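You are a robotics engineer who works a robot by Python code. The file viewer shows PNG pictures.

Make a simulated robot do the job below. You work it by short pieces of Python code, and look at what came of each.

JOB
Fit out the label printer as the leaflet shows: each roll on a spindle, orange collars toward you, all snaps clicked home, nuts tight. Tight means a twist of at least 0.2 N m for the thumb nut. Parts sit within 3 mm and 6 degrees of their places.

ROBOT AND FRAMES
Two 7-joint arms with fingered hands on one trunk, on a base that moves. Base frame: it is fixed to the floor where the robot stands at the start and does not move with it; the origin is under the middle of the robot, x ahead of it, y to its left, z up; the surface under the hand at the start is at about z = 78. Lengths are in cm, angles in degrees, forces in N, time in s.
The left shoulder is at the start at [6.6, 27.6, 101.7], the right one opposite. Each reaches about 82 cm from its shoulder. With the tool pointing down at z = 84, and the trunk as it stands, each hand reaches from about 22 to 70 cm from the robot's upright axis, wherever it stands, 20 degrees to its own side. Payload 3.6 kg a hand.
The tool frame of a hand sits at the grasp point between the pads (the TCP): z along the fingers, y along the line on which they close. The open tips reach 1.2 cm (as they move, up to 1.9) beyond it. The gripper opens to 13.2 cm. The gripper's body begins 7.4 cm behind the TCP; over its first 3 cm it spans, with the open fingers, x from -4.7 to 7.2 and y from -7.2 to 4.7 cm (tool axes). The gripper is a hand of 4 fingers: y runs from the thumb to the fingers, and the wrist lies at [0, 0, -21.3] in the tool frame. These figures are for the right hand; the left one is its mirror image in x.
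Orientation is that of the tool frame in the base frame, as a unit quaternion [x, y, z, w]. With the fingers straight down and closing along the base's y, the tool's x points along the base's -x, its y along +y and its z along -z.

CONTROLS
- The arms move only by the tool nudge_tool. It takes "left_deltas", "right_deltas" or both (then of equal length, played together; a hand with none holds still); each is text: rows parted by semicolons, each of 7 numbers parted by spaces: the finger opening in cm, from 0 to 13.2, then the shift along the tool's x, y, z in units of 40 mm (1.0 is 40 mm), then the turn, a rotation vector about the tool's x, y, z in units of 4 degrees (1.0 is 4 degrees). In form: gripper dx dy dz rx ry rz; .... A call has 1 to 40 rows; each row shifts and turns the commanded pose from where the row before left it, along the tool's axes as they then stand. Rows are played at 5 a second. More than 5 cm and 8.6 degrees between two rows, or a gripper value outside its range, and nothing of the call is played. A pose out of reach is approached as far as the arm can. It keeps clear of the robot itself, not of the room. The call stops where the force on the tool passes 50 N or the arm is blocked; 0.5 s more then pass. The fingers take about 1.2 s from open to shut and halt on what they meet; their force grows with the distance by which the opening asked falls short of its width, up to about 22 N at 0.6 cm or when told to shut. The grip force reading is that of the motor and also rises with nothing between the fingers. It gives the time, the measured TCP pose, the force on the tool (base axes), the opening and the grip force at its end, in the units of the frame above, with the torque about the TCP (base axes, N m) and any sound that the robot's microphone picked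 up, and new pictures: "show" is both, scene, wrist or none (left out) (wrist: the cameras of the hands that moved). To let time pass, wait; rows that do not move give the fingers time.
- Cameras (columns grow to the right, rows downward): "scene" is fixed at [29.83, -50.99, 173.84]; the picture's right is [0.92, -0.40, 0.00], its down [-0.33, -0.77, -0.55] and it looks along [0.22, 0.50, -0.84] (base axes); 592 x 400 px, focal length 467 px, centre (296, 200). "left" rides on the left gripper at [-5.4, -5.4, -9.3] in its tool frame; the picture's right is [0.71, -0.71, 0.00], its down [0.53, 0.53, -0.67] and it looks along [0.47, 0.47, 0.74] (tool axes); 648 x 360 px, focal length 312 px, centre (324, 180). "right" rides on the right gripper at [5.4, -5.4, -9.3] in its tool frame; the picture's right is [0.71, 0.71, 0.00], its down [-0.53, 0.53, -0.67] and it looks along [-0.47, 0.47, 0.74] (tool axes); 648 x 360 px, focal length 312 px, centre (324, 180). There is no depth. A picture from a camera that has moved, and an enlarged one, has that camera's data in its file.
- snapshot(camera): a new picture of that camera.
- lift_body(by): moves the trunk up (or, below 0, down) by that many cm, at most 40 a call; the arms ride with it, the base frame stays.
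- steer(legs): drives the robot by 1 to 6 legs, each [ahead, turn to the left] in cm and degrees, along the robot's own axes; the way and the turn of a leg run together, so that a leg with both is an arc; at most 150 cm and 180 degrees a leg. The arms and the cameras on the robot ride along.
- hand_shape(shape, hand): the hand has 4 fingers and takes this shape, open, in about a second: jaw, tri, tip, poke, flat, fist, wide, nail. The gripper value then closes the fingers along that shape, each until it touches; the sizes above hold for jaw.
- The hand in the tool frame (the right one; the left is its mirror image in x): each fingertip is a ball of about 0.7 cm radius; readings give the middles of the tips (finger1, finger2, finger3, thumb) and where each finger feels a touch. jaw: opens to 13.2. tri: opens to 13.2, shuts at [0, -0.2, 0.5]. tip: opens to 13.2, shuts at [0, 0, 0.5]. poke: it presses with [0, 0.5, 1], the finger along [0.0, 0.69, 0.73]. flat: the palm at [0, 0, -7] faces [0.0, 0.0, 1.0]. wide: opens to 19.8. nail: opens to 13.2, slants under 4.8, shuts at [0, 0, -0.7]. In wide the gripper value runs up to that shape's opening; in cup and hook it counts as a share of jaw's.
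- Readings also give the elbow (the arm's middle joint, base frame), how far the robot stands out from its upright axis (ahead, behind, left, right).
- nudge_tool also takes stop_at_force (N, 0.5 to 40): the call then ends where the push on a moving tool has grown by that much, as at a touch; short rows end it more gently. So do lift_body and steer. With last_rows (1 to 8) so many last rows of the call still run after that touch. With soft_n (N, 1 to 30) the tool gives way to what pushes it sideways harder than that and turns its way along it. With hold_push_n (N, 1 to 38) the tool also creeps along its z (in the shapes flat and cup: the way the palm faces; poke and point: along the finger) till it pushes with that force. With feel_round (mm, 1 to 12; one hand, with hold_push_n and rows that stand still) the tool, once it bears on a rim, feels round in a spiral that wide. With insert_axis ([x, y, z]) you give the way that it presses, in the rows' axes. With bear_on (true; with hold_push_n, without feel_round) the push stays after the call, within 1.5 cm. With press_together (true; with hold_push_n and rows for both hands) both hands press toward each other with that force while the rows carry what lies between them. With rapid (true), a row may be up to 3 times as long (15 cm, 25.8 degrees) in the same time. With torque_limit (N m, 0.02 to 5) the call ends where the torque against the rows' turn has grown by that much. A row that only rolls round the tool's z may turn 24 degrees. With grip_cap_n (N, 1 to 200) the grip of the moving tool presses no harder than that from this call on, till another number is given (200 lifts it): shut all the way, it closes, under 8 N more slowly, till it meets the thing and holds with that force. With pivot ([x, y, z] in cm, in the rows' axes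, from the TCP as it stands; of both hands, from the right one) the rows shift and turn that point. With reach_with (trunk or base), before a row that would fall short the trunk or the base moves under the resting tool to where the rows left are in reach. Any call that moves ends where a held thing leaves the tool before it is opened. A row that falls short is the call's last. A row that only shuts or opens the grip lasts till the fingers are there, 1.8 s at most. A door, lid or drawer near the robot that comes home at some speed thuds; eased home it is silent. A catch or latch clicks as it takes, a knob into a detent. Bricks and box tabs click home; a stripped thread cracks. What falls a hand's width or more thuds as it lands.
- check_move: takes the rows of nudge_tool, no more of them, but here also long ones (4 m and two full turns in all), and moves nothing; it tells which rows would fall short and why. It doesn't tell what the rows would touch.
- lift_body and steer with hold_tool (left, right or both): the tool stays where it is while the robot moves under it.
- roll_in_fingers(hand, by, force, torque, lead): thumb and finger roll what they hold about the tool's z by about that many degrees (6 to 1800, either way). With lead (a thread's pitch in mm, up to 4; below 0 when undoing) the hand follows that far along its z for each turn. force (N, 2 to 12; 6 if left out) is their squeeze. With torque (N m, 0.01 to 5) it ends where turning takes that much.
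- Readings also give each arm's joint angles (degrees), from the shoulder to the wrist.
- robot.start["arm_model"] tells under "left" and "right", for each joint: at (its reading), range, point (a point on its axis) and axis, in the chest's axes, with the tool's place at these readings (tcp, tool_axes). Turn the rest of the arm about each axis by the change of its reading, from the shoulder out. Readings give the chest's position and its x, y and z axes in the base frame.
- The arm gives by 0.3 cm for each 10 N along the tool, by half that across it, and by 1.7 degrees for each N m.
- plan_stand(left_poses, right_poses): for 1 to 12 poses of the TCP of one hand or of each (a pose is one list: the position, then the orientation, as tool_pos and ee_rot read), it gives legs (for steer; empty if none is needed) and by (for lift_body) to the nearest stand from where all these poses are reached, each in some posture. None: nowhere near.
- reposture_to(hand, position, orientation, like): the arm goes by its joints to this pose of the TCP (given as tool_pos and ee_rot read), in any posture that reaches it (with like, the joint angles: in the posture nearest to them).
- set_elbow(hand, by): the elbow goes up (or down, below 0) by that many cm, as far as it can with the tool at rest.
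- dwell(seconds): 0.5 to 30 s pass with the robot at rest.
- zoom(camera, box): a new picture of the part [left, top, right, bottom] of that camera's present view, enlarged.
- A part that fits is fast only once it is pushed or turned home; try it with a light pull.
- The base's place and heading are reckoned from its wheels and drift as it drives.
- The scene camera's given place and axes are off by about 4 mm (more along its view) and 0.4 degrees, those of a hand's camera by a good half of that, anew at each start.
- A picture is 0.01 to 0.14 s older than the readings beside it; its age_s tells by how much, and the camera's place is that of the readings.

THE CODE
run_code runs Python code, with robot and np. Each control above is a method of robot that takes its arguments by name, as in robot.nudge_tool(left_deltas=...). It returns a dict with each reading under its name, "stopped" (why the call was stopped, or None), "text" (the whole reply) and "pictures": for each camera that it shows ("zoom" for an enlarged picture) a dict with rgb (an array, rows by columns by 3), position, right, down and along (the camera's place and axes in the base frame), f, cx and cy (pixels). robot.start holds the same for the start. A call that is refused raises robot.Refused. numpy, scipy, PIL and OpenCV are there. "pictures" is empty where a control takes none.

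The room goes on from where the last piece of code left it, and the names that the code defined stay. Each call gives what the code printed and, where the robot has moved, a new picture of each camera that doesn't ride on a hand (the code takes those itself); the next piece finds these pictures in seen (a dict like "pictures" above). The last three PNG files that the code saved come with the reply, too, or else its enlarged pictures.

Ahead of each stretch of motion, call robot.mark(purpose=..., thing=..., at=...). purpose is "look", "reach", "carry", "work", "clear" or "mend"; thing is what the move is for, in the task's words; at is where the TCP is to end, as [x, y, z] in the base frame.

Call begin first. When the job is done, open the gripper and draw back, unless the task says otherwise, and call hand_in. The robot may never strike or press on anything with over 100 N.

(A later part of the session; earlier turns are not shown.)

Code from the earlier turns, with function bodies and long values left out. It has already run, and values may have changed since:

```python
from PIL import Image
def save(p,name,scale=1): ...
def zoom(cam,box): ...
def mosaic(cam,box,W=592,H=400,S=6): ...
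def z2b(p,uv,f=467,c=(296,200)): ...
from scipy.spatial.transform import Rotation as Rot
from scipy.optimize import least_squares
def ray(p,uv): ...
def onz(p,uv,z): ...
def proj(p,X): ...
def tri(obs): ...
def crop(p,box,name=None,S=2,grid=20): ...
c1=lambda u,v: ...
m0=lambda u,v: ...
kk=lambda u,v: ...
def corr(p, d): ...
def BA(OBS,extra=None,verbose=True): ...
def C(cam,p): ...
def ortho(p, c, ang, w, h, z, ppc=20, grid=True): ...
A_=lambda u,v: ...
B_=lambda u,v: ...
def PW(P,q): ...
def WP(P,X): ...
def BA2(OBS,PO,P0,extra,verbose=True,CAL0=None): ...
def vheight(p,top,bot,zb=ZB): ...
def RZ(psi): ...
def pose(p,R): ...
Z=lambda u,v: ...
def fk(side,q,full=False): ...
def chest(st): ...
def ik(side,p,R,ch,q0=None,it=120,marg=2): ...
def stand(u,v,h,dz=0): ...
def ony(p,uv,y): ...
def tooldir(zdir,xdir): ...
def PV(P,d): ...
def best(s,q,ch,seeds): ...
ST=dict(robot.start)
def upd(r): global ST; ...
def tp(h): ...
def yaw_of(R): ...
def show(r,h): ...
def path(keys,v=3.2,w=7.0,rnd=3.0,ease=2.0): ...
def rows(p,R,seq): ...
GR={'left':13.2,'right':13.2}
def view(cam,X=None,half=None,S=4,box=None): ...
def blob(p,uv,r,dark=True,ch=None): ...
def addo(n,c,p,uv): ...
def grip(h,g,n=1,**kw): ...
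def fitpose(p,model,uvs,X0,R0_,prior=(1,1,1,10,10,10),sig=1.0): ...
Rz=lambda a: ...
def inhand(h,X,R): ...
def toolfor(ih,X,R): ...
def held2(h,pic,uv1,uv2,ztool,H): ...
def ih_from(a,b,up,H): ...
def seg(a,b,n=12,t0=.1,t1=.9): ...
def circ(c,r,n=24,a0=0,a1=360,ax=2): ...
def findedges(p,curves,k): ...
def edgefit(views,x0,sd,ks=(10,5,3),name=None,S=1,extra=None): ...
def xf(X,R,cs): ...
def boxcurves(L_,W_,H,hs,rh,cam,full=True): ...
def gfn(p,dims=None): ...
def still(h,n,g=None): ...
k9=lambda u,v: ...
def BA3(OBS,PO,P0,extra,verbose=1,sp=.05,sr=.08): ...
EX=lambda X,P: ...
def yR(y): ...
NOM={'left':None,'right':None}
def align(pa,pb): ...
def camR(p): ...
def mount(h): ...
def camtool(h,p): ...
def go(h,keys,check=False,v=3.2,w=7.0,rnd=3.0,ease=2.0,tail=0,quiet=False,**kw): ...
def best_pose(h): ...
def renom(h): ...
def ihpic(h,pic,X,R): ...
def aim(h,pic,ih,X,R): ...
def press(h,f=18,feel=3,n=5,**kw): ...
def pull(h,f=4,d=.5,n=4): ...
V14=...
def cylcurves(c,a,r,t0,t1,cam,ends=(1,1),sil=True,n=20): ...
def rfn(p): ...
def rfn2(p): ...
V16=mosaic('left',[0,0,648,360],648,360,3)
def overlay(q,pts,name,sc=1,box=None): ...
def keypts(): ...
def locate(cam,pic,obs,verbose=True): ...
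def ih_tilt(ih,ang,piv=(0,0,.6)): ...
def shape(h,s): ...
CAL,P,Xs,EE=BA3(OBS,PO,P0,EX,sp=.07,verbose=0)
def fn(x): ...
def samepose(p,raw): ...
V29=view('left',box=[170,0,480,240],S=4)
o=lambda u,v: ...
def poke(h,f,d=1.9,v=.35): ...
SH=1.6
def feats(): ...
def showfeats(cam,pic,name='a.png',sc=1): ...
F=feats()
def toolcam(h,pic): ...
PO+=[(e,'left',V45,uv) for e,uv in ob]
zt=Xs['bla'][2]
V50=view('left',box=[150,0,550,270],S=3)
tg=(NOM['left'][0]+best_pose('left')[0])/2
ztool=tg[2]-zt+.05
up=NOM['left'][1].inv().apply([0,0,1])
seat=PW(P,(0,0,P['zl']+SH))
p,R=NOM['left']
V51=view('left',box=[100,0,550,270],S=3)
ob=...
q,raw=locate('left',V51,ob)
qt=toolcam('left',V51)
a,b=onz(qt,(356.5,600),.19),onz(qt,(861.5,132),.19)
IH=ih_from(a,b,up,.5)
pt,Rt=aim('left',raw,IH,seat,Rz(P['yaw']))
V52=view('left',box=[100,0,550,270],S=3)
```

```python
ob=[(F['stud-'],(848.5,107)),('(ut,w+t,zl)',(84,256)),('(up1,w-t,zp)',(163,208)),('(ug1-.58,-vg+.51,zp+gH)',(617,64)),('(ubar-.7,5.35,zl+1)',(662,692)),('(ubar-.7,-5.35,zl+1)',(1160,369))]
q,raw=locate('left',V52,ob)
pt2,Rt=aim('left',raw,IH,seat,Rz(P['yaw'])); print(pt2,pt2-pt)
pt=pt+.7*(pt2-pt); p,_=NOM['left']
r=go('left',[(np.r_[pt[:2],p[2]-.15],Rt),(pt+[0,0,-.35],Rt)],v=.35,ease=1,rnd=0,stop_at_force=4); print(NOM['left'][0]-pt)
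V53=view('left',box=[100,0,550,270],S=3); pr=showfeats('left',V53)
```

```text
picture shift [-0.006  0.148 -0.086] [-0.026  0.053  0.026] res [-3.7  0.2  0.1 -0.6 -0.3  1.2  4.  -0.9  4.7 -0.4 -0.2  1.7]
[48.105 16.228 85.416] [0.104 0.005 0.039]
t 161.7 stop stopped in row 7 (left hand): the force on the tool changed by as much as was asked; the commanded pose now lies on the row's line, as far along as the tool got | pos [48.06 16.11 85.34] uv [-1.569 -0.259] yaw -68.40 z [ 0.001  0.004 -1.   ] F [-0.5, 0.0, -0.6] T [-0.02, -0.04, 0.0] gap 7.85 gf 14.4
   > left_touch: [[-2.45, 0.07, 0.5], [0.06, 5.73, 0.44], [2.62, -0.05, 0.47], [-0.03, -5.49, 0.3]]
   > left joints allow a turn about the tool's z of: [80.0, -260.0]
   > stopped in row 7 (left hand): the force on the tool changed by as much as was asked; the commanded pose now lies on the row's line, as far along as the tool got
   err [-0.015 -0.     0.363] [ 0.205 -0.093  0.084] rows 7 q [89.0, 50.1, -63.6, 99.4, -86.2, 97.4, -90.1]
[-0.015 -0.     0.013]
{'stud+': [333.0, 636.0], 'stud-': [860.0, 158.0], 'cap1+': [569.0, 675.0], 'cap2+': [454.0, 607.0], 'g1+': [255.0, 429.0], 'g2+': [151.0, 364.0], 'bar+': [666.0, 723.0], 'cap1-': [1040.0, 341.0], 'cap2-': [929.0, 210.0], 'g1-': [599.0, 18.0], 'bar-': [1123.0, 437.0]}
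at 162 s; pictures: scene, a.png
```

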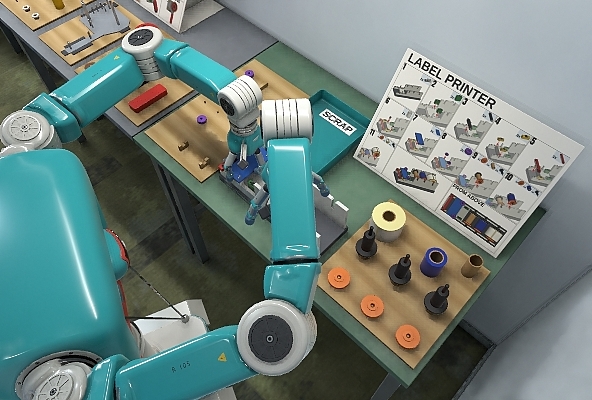

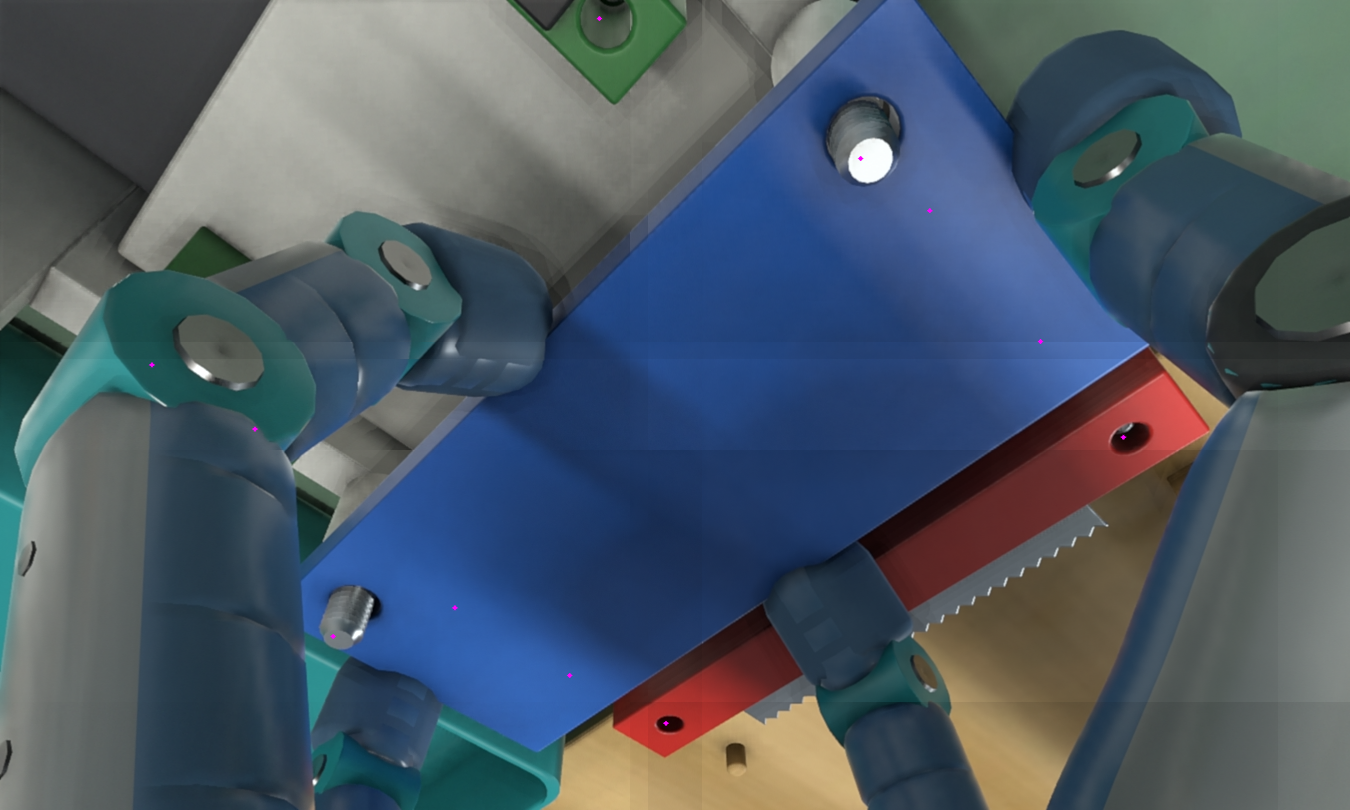

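```python
p,R=NOM['left']
robot.mark(purpose='clear',thing='blue print head plate',at=(p+[0,0,4]).tolist())
r=upd(robot.nudge_tool(left_deltas='12.3 0 0 0 0 0 0')); GR['left']=12.3; show(r,'left'); print(r['left_fingertips'])
n1=Xs['nut1']
robot.mark(purpose='reach',thing='first thumb nut',at=n1.tolist())
r=go('left',[(p+[0,0,4.5],R,12.3),([45,29,90],RZ(-25),12.6),([n1[0],n1[1],86],RZ(10),13)],grip_cap_n=22)
shape('left','tip')
V54=view('left',box=[200,20,450,240],S=4); q=C('left',V54); overlay(q,[Xs['nut1']],'a.png',.8); print(proj(q,n1))
z=view('scene',PW(P,(-3,0,84)),(49,33),S=6); save(z,'b.png',1.5)
```

```text
t 163.4 stop None | pos [48.02 16.1  85.42] uv [-1.575 -0.3  ] yaw -68.24 z [-0.001  0.006 -1.   ] F [-0.2, 0.5, -0.3] T [0.04, 0.01, 0.03] gap 12.44 gf 0.1
   > left_mean force: [-0.01, 0.2, 0.18]
   > right_mean force: [0.33, -0.01, 0.16]
   > left joints allow a turn about the tool's z of: [80.0, -260.0]
[[-6.75, -0.03, 0.64], [0.07, 6.95, 0.54], [6.76, 0.02, 0.64], [0.04, -6.77, 0.54]]
t 166.9 stop None | pos [42.84 39.76 85.98] uv [-25.463   3.696] yaw 10.10 z [-0.002 -0.002 -1.   ] F [0.9, 0.0, 0.2] T [0.02, -0.01, 0.02] gap 12.97 gf 0.0
   > left joints allow a turn about the tool's z of: [130.0, -210.0]
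   err [-0.096  0.067  0.051] [-0.108  0.091  0.131] rows 15 q [74.6, 89.9, -58.7, 111.2, -78.9, 91.1, -39.8]
tip 13.14 [[-9.41, 0.04, -0.72], [0.06, 7.3, 0.54], [9.41, -0.02, -0.65], [-0.02, -7.35, 0.54]]
[484.749 286.939]
at 168 s; pictures: scene, a.png, b.png
```

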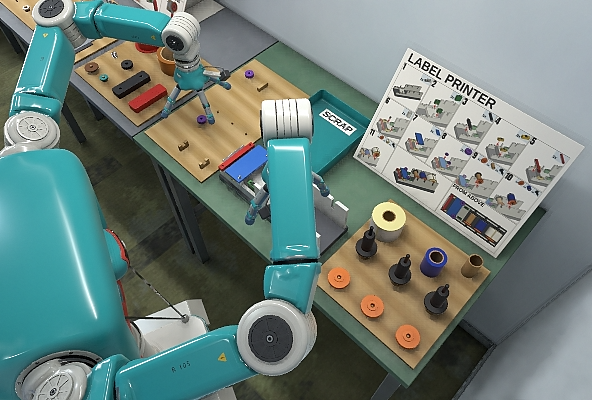

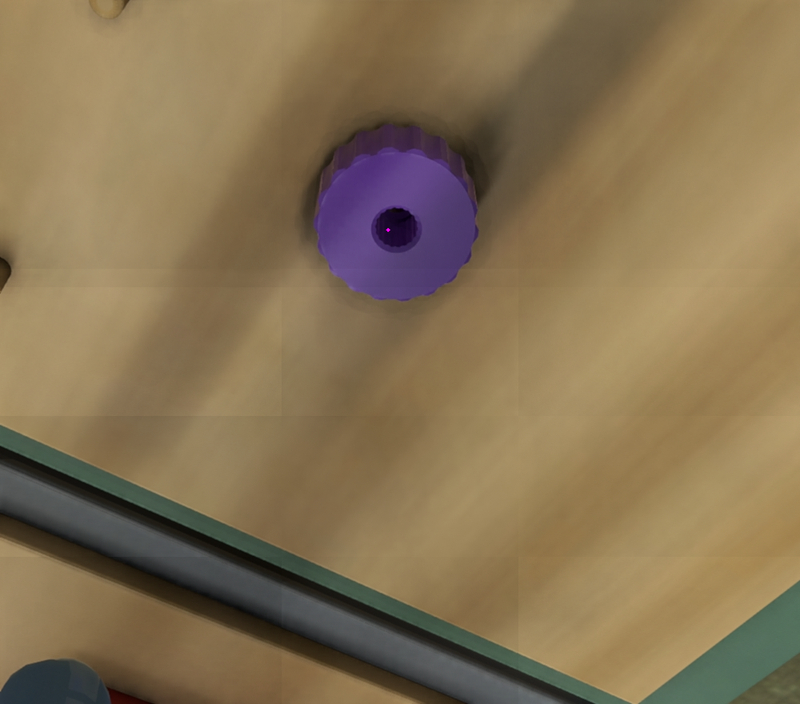

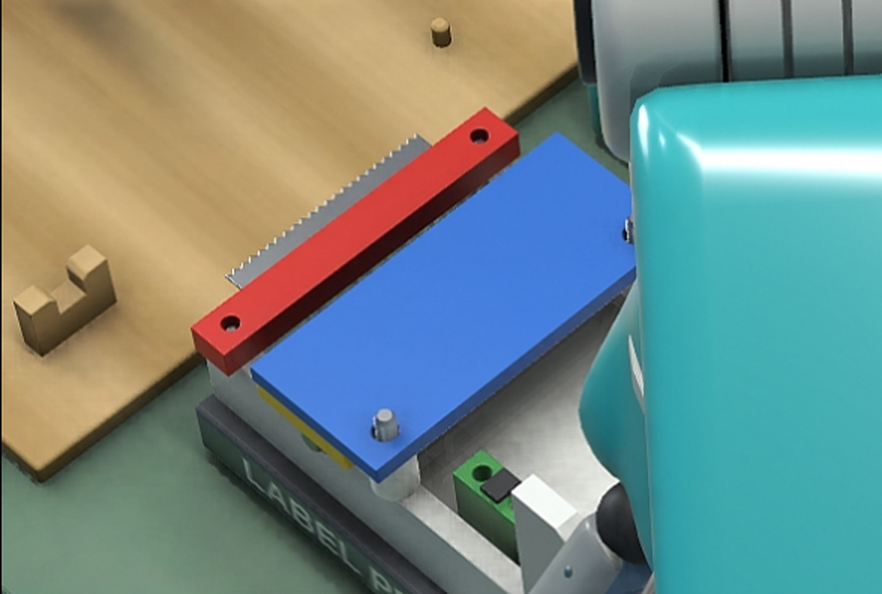

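```python
q,raw=locate('left',V54,[(n1,(495,286))]); tcur=camtool('left',raw)[0]; off=NOM['left'][0]-tcur; print(off)
g=np.r_[onz(q,(495,286),n1[2])[:2],80.36]+.8*off
r=go('left',[(g+[0,0,2.5],RZ(10),5),(g,RZ(10),3.7)],v=1.2,tail=1)
V55=view('left',box=[240,100,410,230],S=4)
r=grip('left',0,2,grip_cap_n=10)
V56=view('left',box=[240,100,410,230],S=4); Image.fromarray(np.hstack([V55['rgb'],V56['rgb']])).save('b.png')
```

```text
picture shift [0.061 0.101 0.004] [-0.005 -0.037 -0.01 ] res [-0.2  0. ]
[-0.029 -0.107 -0.107]
t 169.9 stop None | pos [42.78 39.46 80.3 ] uv [-25.207   3.529] yaw 10.10 z [-0.002 -0.002 -1.   ] F [0.2, -0.4, -0.1] T [0.0, 0.03, -0.02] gap 3.87 gf 0.1
   > left joints allow a turn about the tool's z of: [130.0, -210.0]
   err [-0.085 -0.096  0.005] [-0.079  0.102  0.098] rows 8 q [70.0, 88.2, -63.1, 112.6, -84.1, 83.5, -38.9]
t 171.4 stop None | pos [42.79 39.47 80.31] uv [-25.212   3.542] yaw 10.10 z [-0.002 -0.002 -1.   ] F [-0.5, -0.4, 0.3] T [-0.01, -0.01, -0.01] gap 2.78 gf 9.3
   > left_mean force: [-0.12, 0.06, 0.02]
   > left_touch: [-, [-0.02, 1.01, 0.32], -, [0.08, -1.51, 0.35]]
   > right_mean force: [0.15, 0.16, 0.22]
   > left joints allow a turn about the tool's z of: [130.0, -210.0]
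   tips [[-8.41, -0.03, 0.02], [-0.03, 1.48, 0.32], [8.42, 0.02, 0.01], [-0.02, -1.97, 0.43]]
at 171 s; pictures: scene, b.png
```

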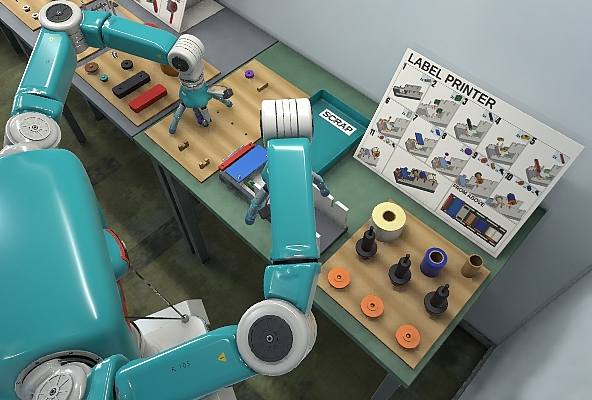

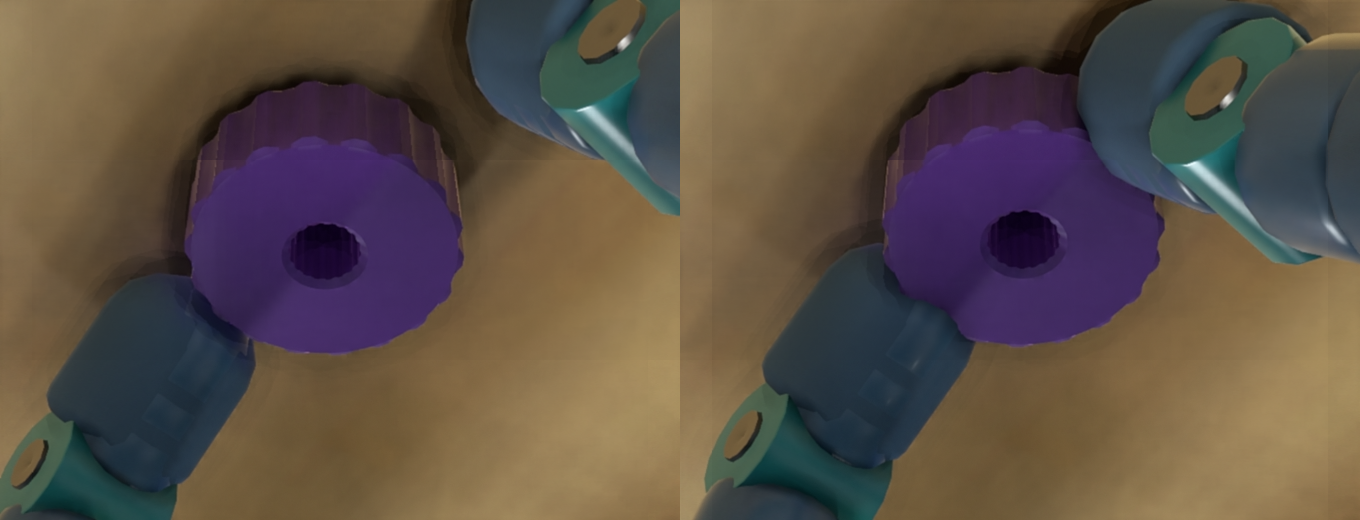

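```python
q,raw=locate('left',V55,[(n1,(325,254))]); tg=camtool('left',raw)[0]; tg=(tg+NOM['left'][0])/2; print(tg)
zn_=tg[2]-n1[2]; print(zn_,onz(toolcam('left',V55),(325,254),zn_)); X=onz(toolcam('left',V56),(344,244),zn_); print(X)
NH=1.35; IH=(X+[0,0,NH],RZ(-10).inv())
seat=PW(P,(0,P['w'],P['zstud'])); pt,Rt=toolfor(IH,seat,Rz(0)); p,R=NOM['left']
robot.mark(purpose='carry',thing='first thumb nut',at=pt.tolist())
r=go('left',[(p+[0,0,4],R),([p[0]+3,p[1]-6,90],R),([pt[0]-.7,pt[1]+1.5,92],Rt),([pt[0],pt[1],91.5],Rt)])
print(r['left_fingertips'])
V57=view('left',box=[170,0,480,240],S=4); pr=showfeats('left',V57)
```

```text
picture shift [0.026 0.132 0.046] [-0.022 -0.026 -0.002] res [-0.2  0.1]
[42.876 39.641 80.292]
-0.04060235493935238 [-0.056 -0.027 -0.041]
[-0.013 -0.238 -0.041]
t 174.4 stop None | pos [53.06 16.52 91.55] uv [-0.089  4.534] yaw -9.98 z [ 0.001  0.006 -1.   ] F [-0.2, -0.3, -0.4] T [0.01, 0.0, 0.04] gap 2.78 gf 10.0
   > left_touch: [-, [-0.09, 1.03, 0.32], -, [0.04, -1.49, 0.38]]
   > left joints allow a turn about the tool's z of: [130.0, -210.0]
   err [-0.081 -0.139 -0.014] [ 0.223 -0.006  0.01 ] rows 12 q [96.9, 46.6, -63.7, 82.4, -83.3, 102.3, -42.3]
[[-7.63, 0.12, 0.32], [-0.03, 1.48, 0.32], [7.56, -0.03, 0.38], [-0.02, -1.97, 0.43]]
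{'stud+': [609.0, 378.0], 'cap1+': [552.0, 563.0], 'cap2+': [583.0, 430.0], 'g1+': [738.0, 175.0], 'g2+': [772.0, 56.0], 'bar+': [527.0, 665.0], 'cap1-': [1080.0, 661.0], 'cap2-': [1151.0, 546.0], 'g1-': [1230.0, 293.0], 'bar-': [1018.0, 750.0]}
at 174 s; pictures: scene, a.png
```

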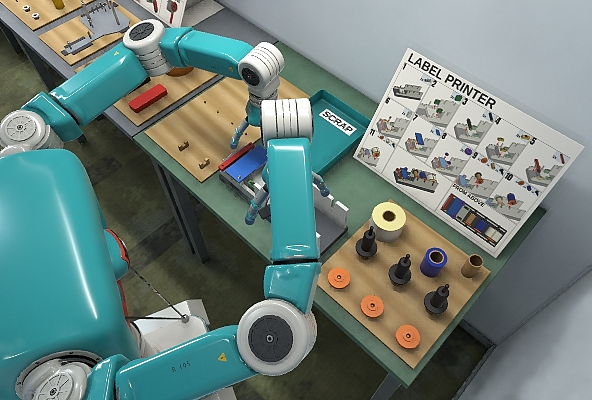

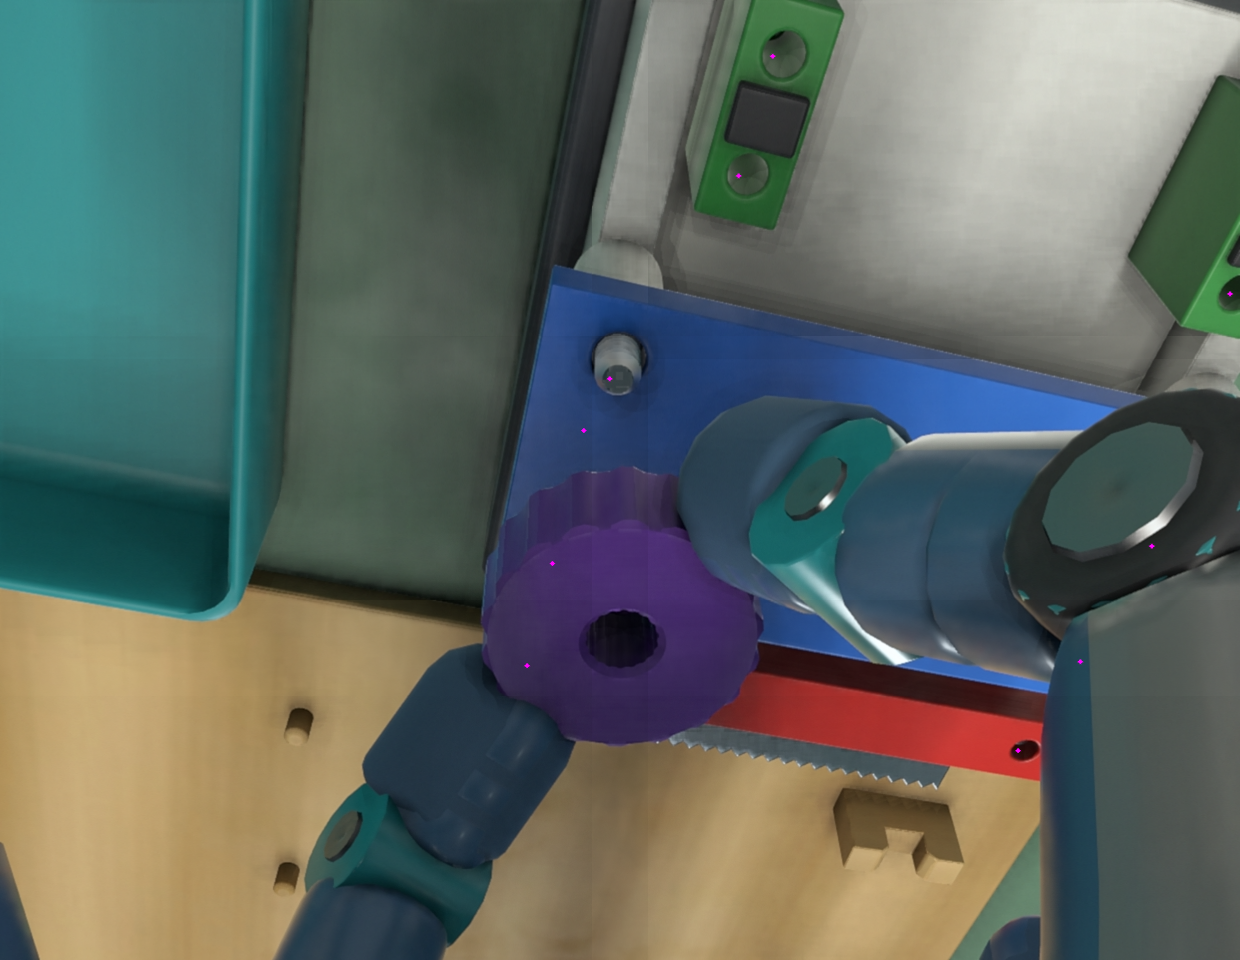

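```python
ob=[(F[k],uv) for k,uv in {'stud+':(618,379),'g1+':(748,175),'g2+':(784,54),'bar-':(1025,750)}.items()]
q,raw=locate('left',V57,ob); PO+=[(e,'left',V57,uv) for e,uv in ob]
X=onz(toolcam('left',V57),(622.5,642.5),zn_); IH=(X+[0,0,NH],RZ(-10).inv()); print(X)
seat=onz(q,(618,379),P['zstud'])
pt,Rt=aim('left',raw,IH,seat,Rz(0)); print(pt)
r=go('left',[(pt+[0,0,.6],Rt)],v=1.3,quiet=True)
r=go('left',[(pt+[0,0,-.8],Rt)],v=.25,ease=1,stop_at_force=2.5); print(NOM['left'][0]-pt,r['left_fingertips'])
V58=view('left',box=[170,40,480,260],S=4); pr=showfeats('left',V58)
```

```text
picture shift [ 0.084  0.073 -0.033] [-0.021 -0.031 -0.009] res [ 0.5 -0.7  0.  -0.2 -0.9  0.5  0.   0.4]
[-0.036 -0.241 -0.041]
[53.089 16.697 87.429]
t 177.7 stop stopped in row 7 (left hand): the force on the tool changed by as much as was asked; the commanded pose now lies on the row's line, as far along as the tool got | pos [53.06 16.57 86.98] uv [-0.135  4.553] yaw -9.98 z [ 0.     0.004 -1.   ] F [-0.1, -0.6, 2.0] T [-0.01, 0.02, 0.02] gap 2.7 gf 10.6
   > left_touch: [-, [0.03, 1.07, 0.25], -, [-0.07, -1.5, 0.42]]
   > left joints allow a turn about the tool's z of: [130.0, -210.0]
   > stopped in row 7 (left hand): the force on the tool changed by as much as was asked; the commanded pose now lies on the row's line, as far along as the tool got
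   err [ 0.008 -0.086  0.445] [0.172 0.028 0.022] rows 7 q [92.6, 46.6, -65.2, 85.2, -86.2, 98.2, -41.5]
[ 0.008 -0.086 -0.355] [[-7.45, 0.0, 0.42], [-0.03, 1.48, 0.32], [7.56, -0.03, 0.38], [-0.02, -1.97, 0.43]]
{'stud+': [621.0, 412.0], 'cap1+': [550.0, 586.0], 'cap2+': [588.0, 444.0], 'g1+': [783.0, 161.0], 'g2+': [831.0, 20.0], 'bar+': [520.0, 689.0], 'cap1-': [1171.0, 687.0], 'bar-': [1091.0, 775.0]}
at 178 s; pictures: scene, a.png
```

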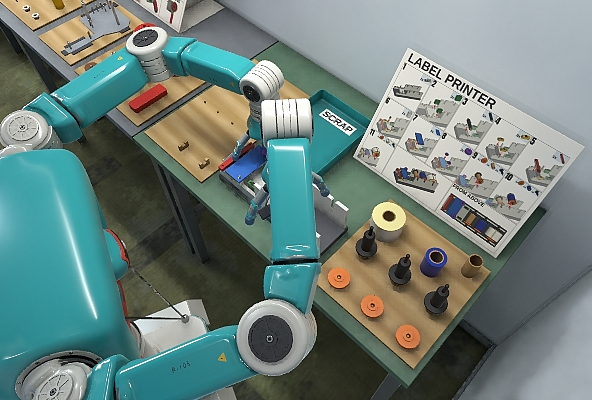

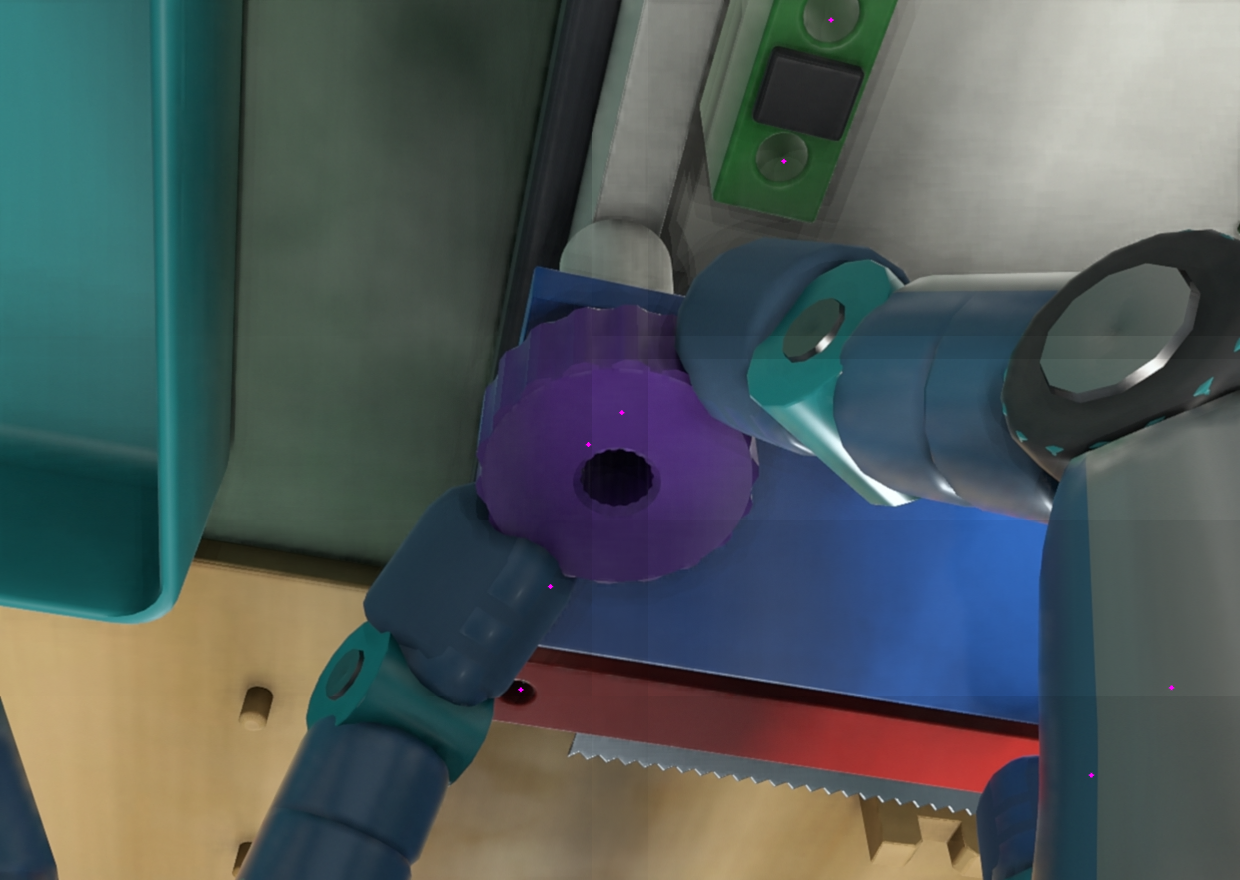

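```python
robot.mark(purpose='work',thing='first thumb nut',at=(pt-[0,0,.85]).tolist())
r=upd(robot.roll_in_fingers(hand='left',by=360,force=5,torque=0.25,lead=1.0)); print(r['text'])
V59=view('left',box=[170,40,480,260],S=4); pr=showfeats('left',V59)
```

```text
time: 232.9
left_tool_pos: [53.3, 16.91, 86.86]
left_ee_rot: [0.482, 0.876, 0.009, 0.002]
left_contact_force: [-0.1, 1.3, -1.0]
left_mean force: [-0.03, 0.43, -0.13]
left_ft_torque: [0.01, 0.0, 0.0]
left_finger_gap: 8.54
left_finger_force: 0.0
left_shape: tip
left_fingertips: [[-9.68, 0.06, -0.91], [0.03, 4.92, 0.57], [9.41, -0.02, -0.86], [0.02, -4.86, 0.64]]
left_joint angles: [91.3, 45.9, -63.2, 85.1, -88.5, 99.6, -89.3]
left_elbow: [35.74, 39.32, 103.64]
right_tool_pos: [47.46, -9.09, 103.15]
right_ee_rot: [0.001, 1.0, 0.0, -0.001]
right_contact_force: [-0.6, -0.8, 0.1]
right_mean force: [0.02, -0.16, 0.07]
right_ft_torque: [0.03, 0.01, 0.01]
right_finger_gap: 13.18
right_finger_force: 0.0
right_shape: jaw
right_fingertips: [[7.17, -0.08, 0.53], [0.02, 7.11, 0.49], [-7.17, 0.09, 0.39], [0.06, -7.31, 0.49]]
right_joint angles: [108.7, 37.8, -54.6, 78.7, 103.2, -115.1, -20.0]
right_elbow: [36.0, -32.42, 111.85]
trunk travel left (down, up): [-27.4, 40.2]
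robot x, y, heading: [-0.27, -0.28, -0.0]
stands out: [59.7, 26.0, 46.1, 39.8]
chest position: [2.49, -0.06, 99.63]
chest axes: [[0.9931, 0.0, -0.1176], [0.0, 1.0, 0.0], [0.1176, 0.0, 0.9931]]
fingers rolled: 360.0
strokes: 6
{'stud+': [622.0, 400.0], 'cap1+': [807.0, 541.0], 'cap2+': [706.0, 414.0], 'g1+': [582.0, 82.0], 'bar+': [887.0, 635.0]}
at 233 s; pictures: scene, a.png
```

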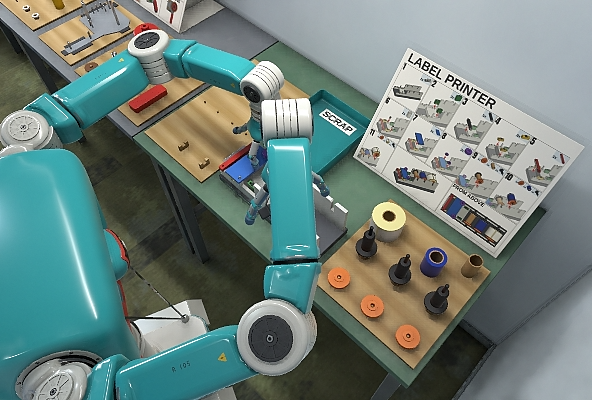

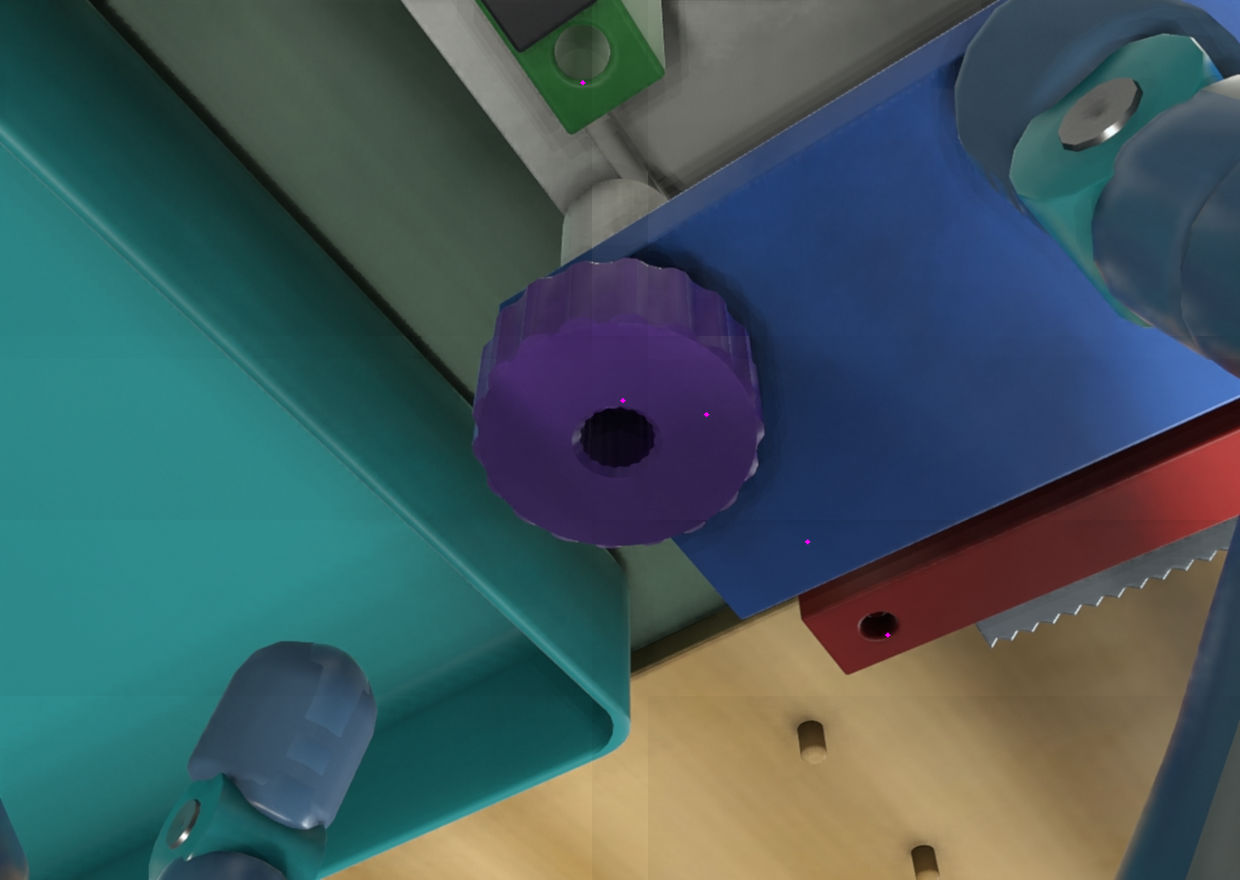

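```python
print(yaw_of(tp('left')[1]),tp('left')[1].apply([0,0,1])); t,R=tp('left'); print([WP(P,t+R.apply(f)).round(2).tolist() for f in ST['left_fingertips']])
z=view('scene',PW(P,(-3,0,84)),(49,33),S=6); zq=C('scene',z); pr=showfeats('scene',z,'a.png',1.6)
z2=view('scene',PW(P,(22,3,85)),(49,33),S=6); overlay(C('scene',z2),[PW(P,(P['ue'],P['w']+s*P['t'],P['zt'])) for s in(-1,1)]+[PW(P,(P['ue'],-P['w']+P['t'],P['zt']))],'b.png',1.6)
Rn=view('right',box=[200,50,500,250],S=3); overlay(C('right',Rn),[PW(P,(P[s]+a*P['sw'],v,P['zs'] if s!='s3' else P['zs3'])) for s in('s1','s2','s3') for a in(-1,1) for v in(-P['w']-P['t'],P['w']-P['t'])],'c.png',1.2)
```

```text
-57.63904854118809 [ 0.012  0.014 -1.   ]
[[9.15, 6.71, 87.72], [-1.29, 9.74, 86.38], [-9.6, 3.15, 87.77], [0.5, 0.13, 86.13]]
{'stud+': [424.0, 146.0], 'stud-': [256.0, 277.0], 'cap1+': [357.0, 118.0], 'cap2+': [397.0, 149.0], 'g1+': [446.0, 216.0], 'g2+': [470.0, 235.0], 'bar+': [319.0, 91.0], 'cap1-': [191.0, 245.0], 'cap2-': [232.0, 278.0], 'g1-': [321.0, 316.0], 'g2-': [346.0, 336.0], 'bar-': [154.0, 216.0]}
at 233 s; pictures: a.png, b.png, c.png
```

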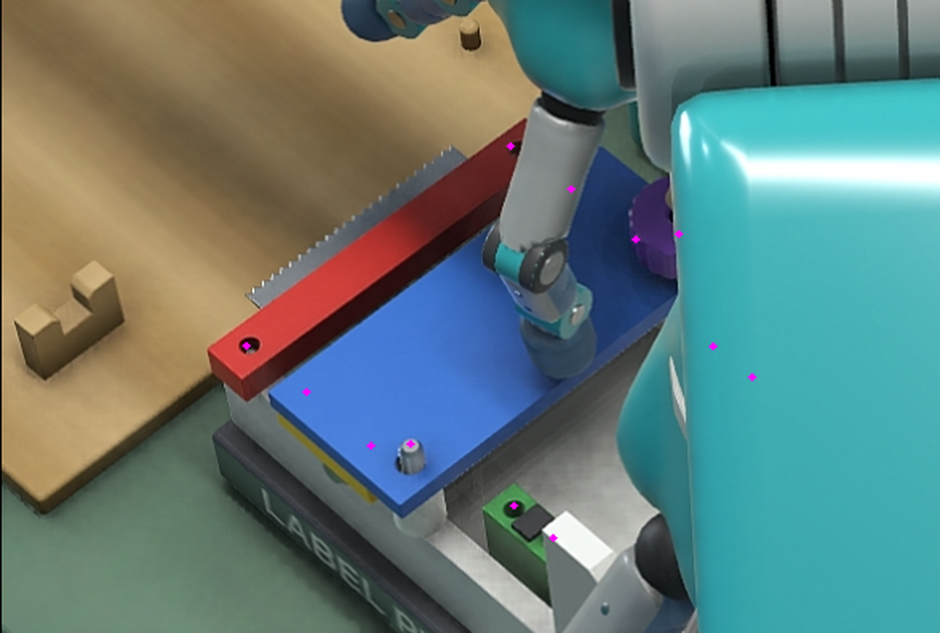

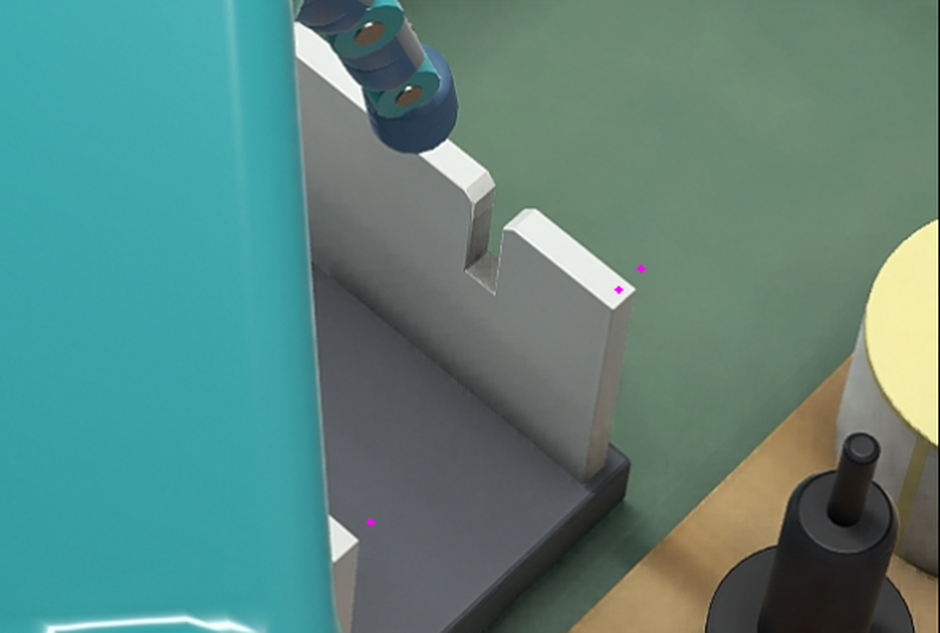

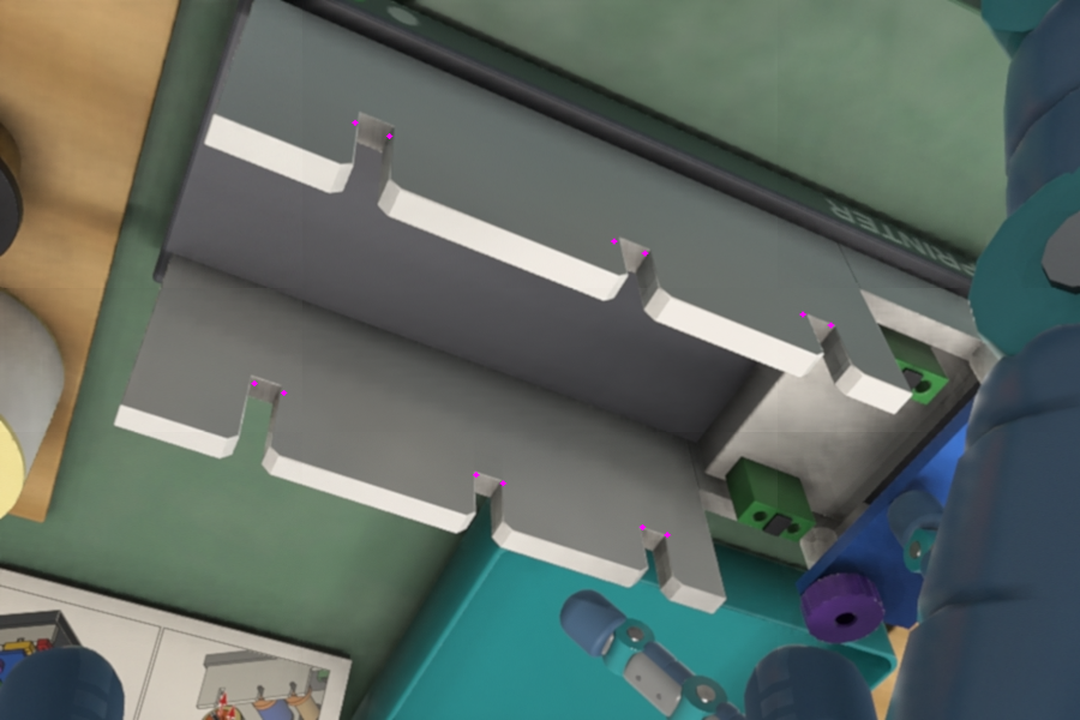

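```python
P_old=dict(P)
def relocate(views,sp=.07,pri=(1,1,3)):
    """views: [(cam,pic,[(expr,uv)])] -> new x,y,yaw of the printer, per-view shifts"""
    def f(x):
        Pn=dict(P); Pn['x']+=x[0]; Pn['y']+=x[1]; Pn['yaw']+=x[2]; r=[x[:3]/np.array(pri)]
        for i,(c,pic,ob) in enumerate(views):
            d=x[3+6*i:9+6*i]; W=PW(Pn,np.array([eval(e,{},P) for e,_ in ob]))
            r+=[(proj(corr(pic,CAL[c]+d),W)-np.array([u for _,u in ob])).ravel()/1.2,d/(np.array([sp]*3+[.08]*3) if c!='scene' else np.array([.02]*3+[.01]*3))]
        return np.concatenate(r)
    s=least_squares(f,np.zeros(3+6*len(views)),loss='soft_l1'); print('printer moved',s.x[:3],'max res',np.abs(s.fun).max().round(1),'rms',np.sqrt(np.mean(s.fun**2)).round(2))
    P['x']+=s.x[0]; P['y']+=s.x[1]; P['yaw']+=s.x[2]
    return [corr(v[1],s.x[3+6*i:9+6*i]) for i,v in enumerate(views)]
d16=lambda u,v:(u/1.6,v/1.6); d12=lambda u,v:(u/1.2,v/1.2)
raws=relocate([('scene',z,[(F['bar-'],d16(249,345)),(F['stud-'],d16(411,444)),(F['g1-'],d16(513,509)),('(ut,-w+t,zt)',d16(566,513))]),
 ('scene',z2,[('(ue,w+t,zt)',d16(635,290)),('(ue,w-t,zt)',d16(612,310)),('(ue,-w+t,zt)',d16(359,540)),('(s3+sw,w-t,zs3)',d16(495,294)),('(s3-sw,w-t,zs3)',d16(465,271))]),
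 ('right',Rn,[('(s3+sw,-w-t,zs3)',d12(359,112)),('(s3-sw,-w-t,zs3)',d12(393,125)),('(s2+sw,-w-t,zs)',d12(618,238)),('(s1+sw,-w-t,zs)',d12(807,315)),('(s3+sw,w-t,zs3)',d12(253,375)),('(s2+sw,w-t,zs)',d12(476,472)),('(ue,w+t,zt)',d12(115,425)),('(ue,-w-t,zt)',d12(213,114))]),
 ('left',V59,[(F['g1+'],(582,52)),(F['bar+'],(879,625)),('(ubar-.7,5.35,zl+1)',(847,674))])])
print({k:round(P[k],2) for k in('x','y','yaw')})
def height_on(q,uv,xy):
    o,d=ray(q,uv); t=np.dot(xy[:2]-o[:2],d[:2])/np.dot(d[:2],d[:2]); X=o+d*t; return X[2],X[:2]-xy[:2]
q=C('left',raws[3]); print('nut top now',height_on(q,(614,442),PW(P,(0,P['w'],0))),camtool('left',raws[3])[0])
q8,_=locate('left',V58,[(PW(P_old,eval(F[k],{},P)),uv) for k,uv in {'g1+':(782,157),'g2+':(831,15),'bar+':(519,692)}.items()]); print('before',height_on(q8,(617,483),PW(P_old,(0,P['w'],0))))
def onax(q,uv,ax,val):
    o,d=ray(q,uv); return o+d*(val-o[ax])/d[ax]
qt=toolcam('left',V29); print('tips 1.6: DIP',onax(qt,(392,449),1,-.85),'PIP',onax(qt,(166,538),1,-.85),'thumb',onax(qt,(773,515),0,-.85),onax(qt,(1056,521),0,-.85))
qt=toolcam('left',V57); print('thumb 2.0',onax(qt,(815,488),0,-.85),onax(qt,(1122,487),0,-.85))
qt=toolcam('left',V16); print('thumb 1.2',onax(qt,(1070,400),0,-.85),onax(qt,(1273,407),0,-.85))
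qt=toolcam('left',V14); print('thumb 2.3',onax(qt,k9(857,256),0,-.85),onax(qt,k9(1026,267),0,-.85))
qt=toolcam('left',V50); print('f1 2.83',onax(qt,(255,263),1,-.85),onax(qt,(72,350),1,-.85))
```

```text
printer moved [ 0.011 -0.178 -1.059] max res 2.3 rms 0.59
{'x': np.float64(48.9), 'y': np.float64(14.57), 'yaw': np.float64(20.79)}
nut top now (np.float64(87.04344060727865), array([ 0.028, -0.007])) [53.405 16.89  86.917]
picture shift [-0.057  0.051 -0.084] [ 0.029 -0.002  0.028] res [ 0.7  0.6 -0.4 -0.1 -0.2 -0.8]
before (np.float64(87.16522335541511), array([0.027, 0.019]))
tips 1.6: DIP [-3.086 -0.85  -0.969] PIP [-4.272 -0.85  -3.403] thumb [-0.85  -2.614 -1.378] [-0.85  -4.392 -3.415]
thumb 2.0 [-0.85  -3.    -1.452] [-0.85  -4.769 -3.501]
thumb 1.2 [-0.85  -2.359 -1.347] [-0.85  -4.155 -3.375]
thumb 2.3 [-0.85  -3.281 -1.335] [-0.85  -4.891 -3.521]
f1 2.83 [-4.236 -0.85  -1.03 ] [-5.084 -0.85  -3.607]
at 233 s; pictures: none, as the robot has not moved
```

```python
renom('left'); NOM['left']=((NOM['left'][0]+2*camtool('left',raws[3])[0])/3,NOM['left'][1])
stud=PW(P,(0,P['w'],0)); g=np.r_[stud[:2],87.05]
robot.mark(purpose='mend',thing='first thumb nut',at=g.tolist())
shape('left','jaw')
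r=go('left',[(g,RZ(-24),5.0)],w=6,grip_cap_n=200,quiet=True)
r=grip('left',3.4)
def roll(h,deg,step=22,g=None,**kw):
    """pure roll; deg>0 is clockwise seen from behind the hand"""
    n=int(np.ceil(abs(deg)/step))+1; w=np.ones(n); w[0]=w[-1]=.5; w*=deg/w.sum(); g=GR[h] if g is None else g
    r=upd(robot.nudge_tool(**{h+'_deltas':'; '.join('%.2f 0 0 0 0 0 %.4f'%(g,a/4) for a in w)},**kw)); GR[h]=g; show(r,h); print('   q',ST[h+'_joint angles'])
    p,R=NOM[h]; NOM[h]=(p,best_pose(h)[1]) if r['stopped'] else (p,R*Rot.from_euler('z',deg,degrees=True)); return r
V60=view('left',box=[240,100,410,230],S=4); save(V60,'a.png')
```

```text
jaw 13.14 [[-7.33, -0.05, 0.51], [-0.04, 7.34, 0.47], [7.27, 0.0, 0.69], [0.03, -7.33, 0.57]]
t 236.8 stop None | pos [53.   16.16 87.04] uv [-0.027  4.401] yaw -23.90 z [ 0.002 -0.    -1.   ] F [-0.3, 0.3, 0.1] T [0.01, 0.0, -0.02] gap 3.38 gf 0.0
   > left_mean force: [-0.29, -0.13, 0.24]
   > right_mean force: [-0.12, -0.24, 0.07]
   > left joints allow a turn about the tool's z of: [110.0, -230.0]
   tips [[-1.96, 0.06, 0.45], [0.01, 2.05, 0.36], [1.94, -0.01, 0.44], [-0.01, -2.25, 0.43]]
at 237 s; pictures: scene, a.png
```

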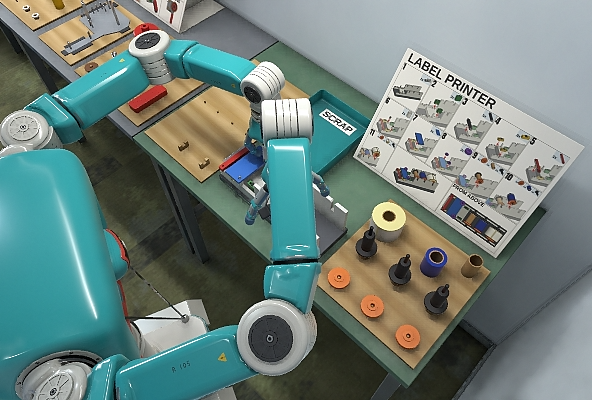

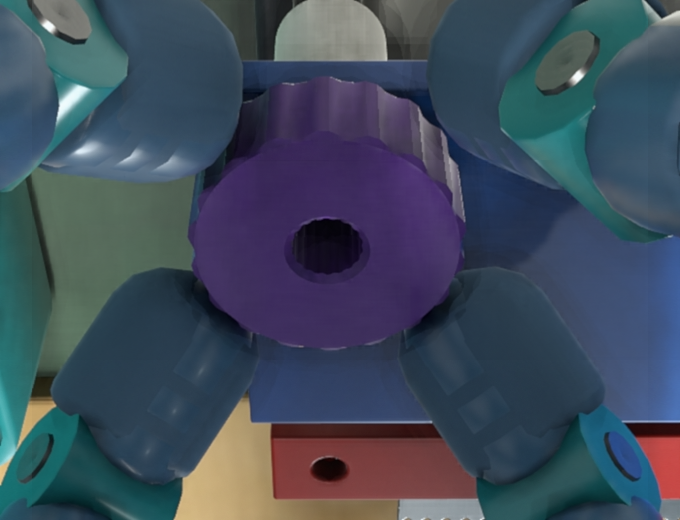

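```python
robot.mark(purpose='work',thing='first thumb nut',at=g.tolist())
c0=onz(toolcam('left',V60),(327,250),0.0); R_0=NOM['left'][1]; print(c0,ST['left_joint angles'])
r=roll('left',-215,g=3.8); print(r['left_fingertips'])
V61=view('left',box=[240,100,410,230],S=4); save(V61,'a.png')
```

```text
[-0.053 -0.051  0.   ] [91.6, 45.4, -63.1, 84.8, -87.5, 99.5, -55.0]
t 239.4 stop None | pos [52.98 16.1  87.09] uv [0.022 4.361] yaw -168.86 z [ 0.004  0.002 -1.   ] F [-0.1, 0.4, 0.5] T [-0.03, 0.02, 0.0] gap 3.71 gf 0.1
   > left joints allow a turn about the tool's z of: [330.0, -10.0]
   q [93.7, 46.2, -66.6, 85.0, -85.4, 97.3, 160.0]
[[-2.56, 0.01, 0.55], [0.04, 2.53, 0.49], [2.52, -0.01, 0.45], [0.04, -2.49, 0.52]]
at 239 s; pictures: scene, a.png
```

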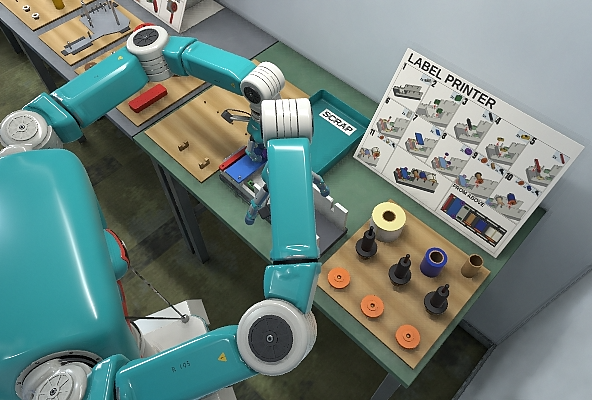

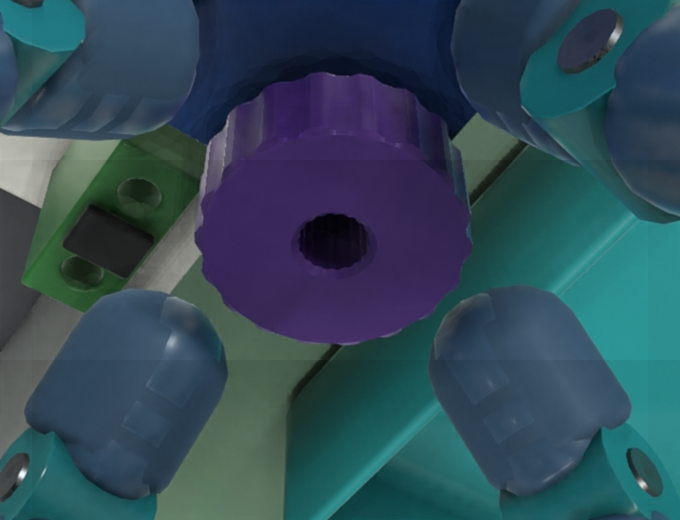

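```python
def stroke(h,deg=320,tl=.12,cap=8):
    r=upd(robot.nudge_tool(**{h+'_deltas':'0 0 0 0 0 0 0'},grip_cap_n=cap)); GR[h]=0; print('   grip',r[h+'_finger_gap'],r[h+'_finger_force'],r.get(h+'_touch'))
    return roll(h,deg,torque_limit=tl)
r=stroke('left')
V62=view('left',box=[170,40,480,260],S=4); pr=showfeats('left',V62,sc=.8)
```

```text
grip 2.0 5.6 [[-1.29, -0.08, 0.55], [0.1, 1.14, 0.59], [1.29, 0.11, 0.59], [-0.1, -1.26, 0.49]]
t 244.2 stop None | pos [53.19 16.1  86.98] uv [0.096 4.557] yaw -128.92 z [-0.002  0.004 -1.   ] F [1.5, 1.5, 0.8] T [0.04, 0.0, 0.06] gap 2.0 gf 6.5
   > left_touch: [[-1.29, -0.11, 0.43], [0.01, 1.14, 0.45], [1.31, 0.12, 0.62], [-0.02, -1.31, 0.44]]
   > left joints allow a turn about the tool's z of: [10.0, -330.0]
   q [90.9, 44.8, -62.0, 84.6, -88.4, 100.5, -160.0]
{'stud+': [610.0, 431.0], 'cap1+': [982.0, 255.0], 'cap2+': [759.0, 307.0], 'g1+': [378.0, 313.0], 'g2+': [259.0, 342.0], 'bar+': [1202.0, 192.0]}
at 244 s; pictures: scene, a.png
```

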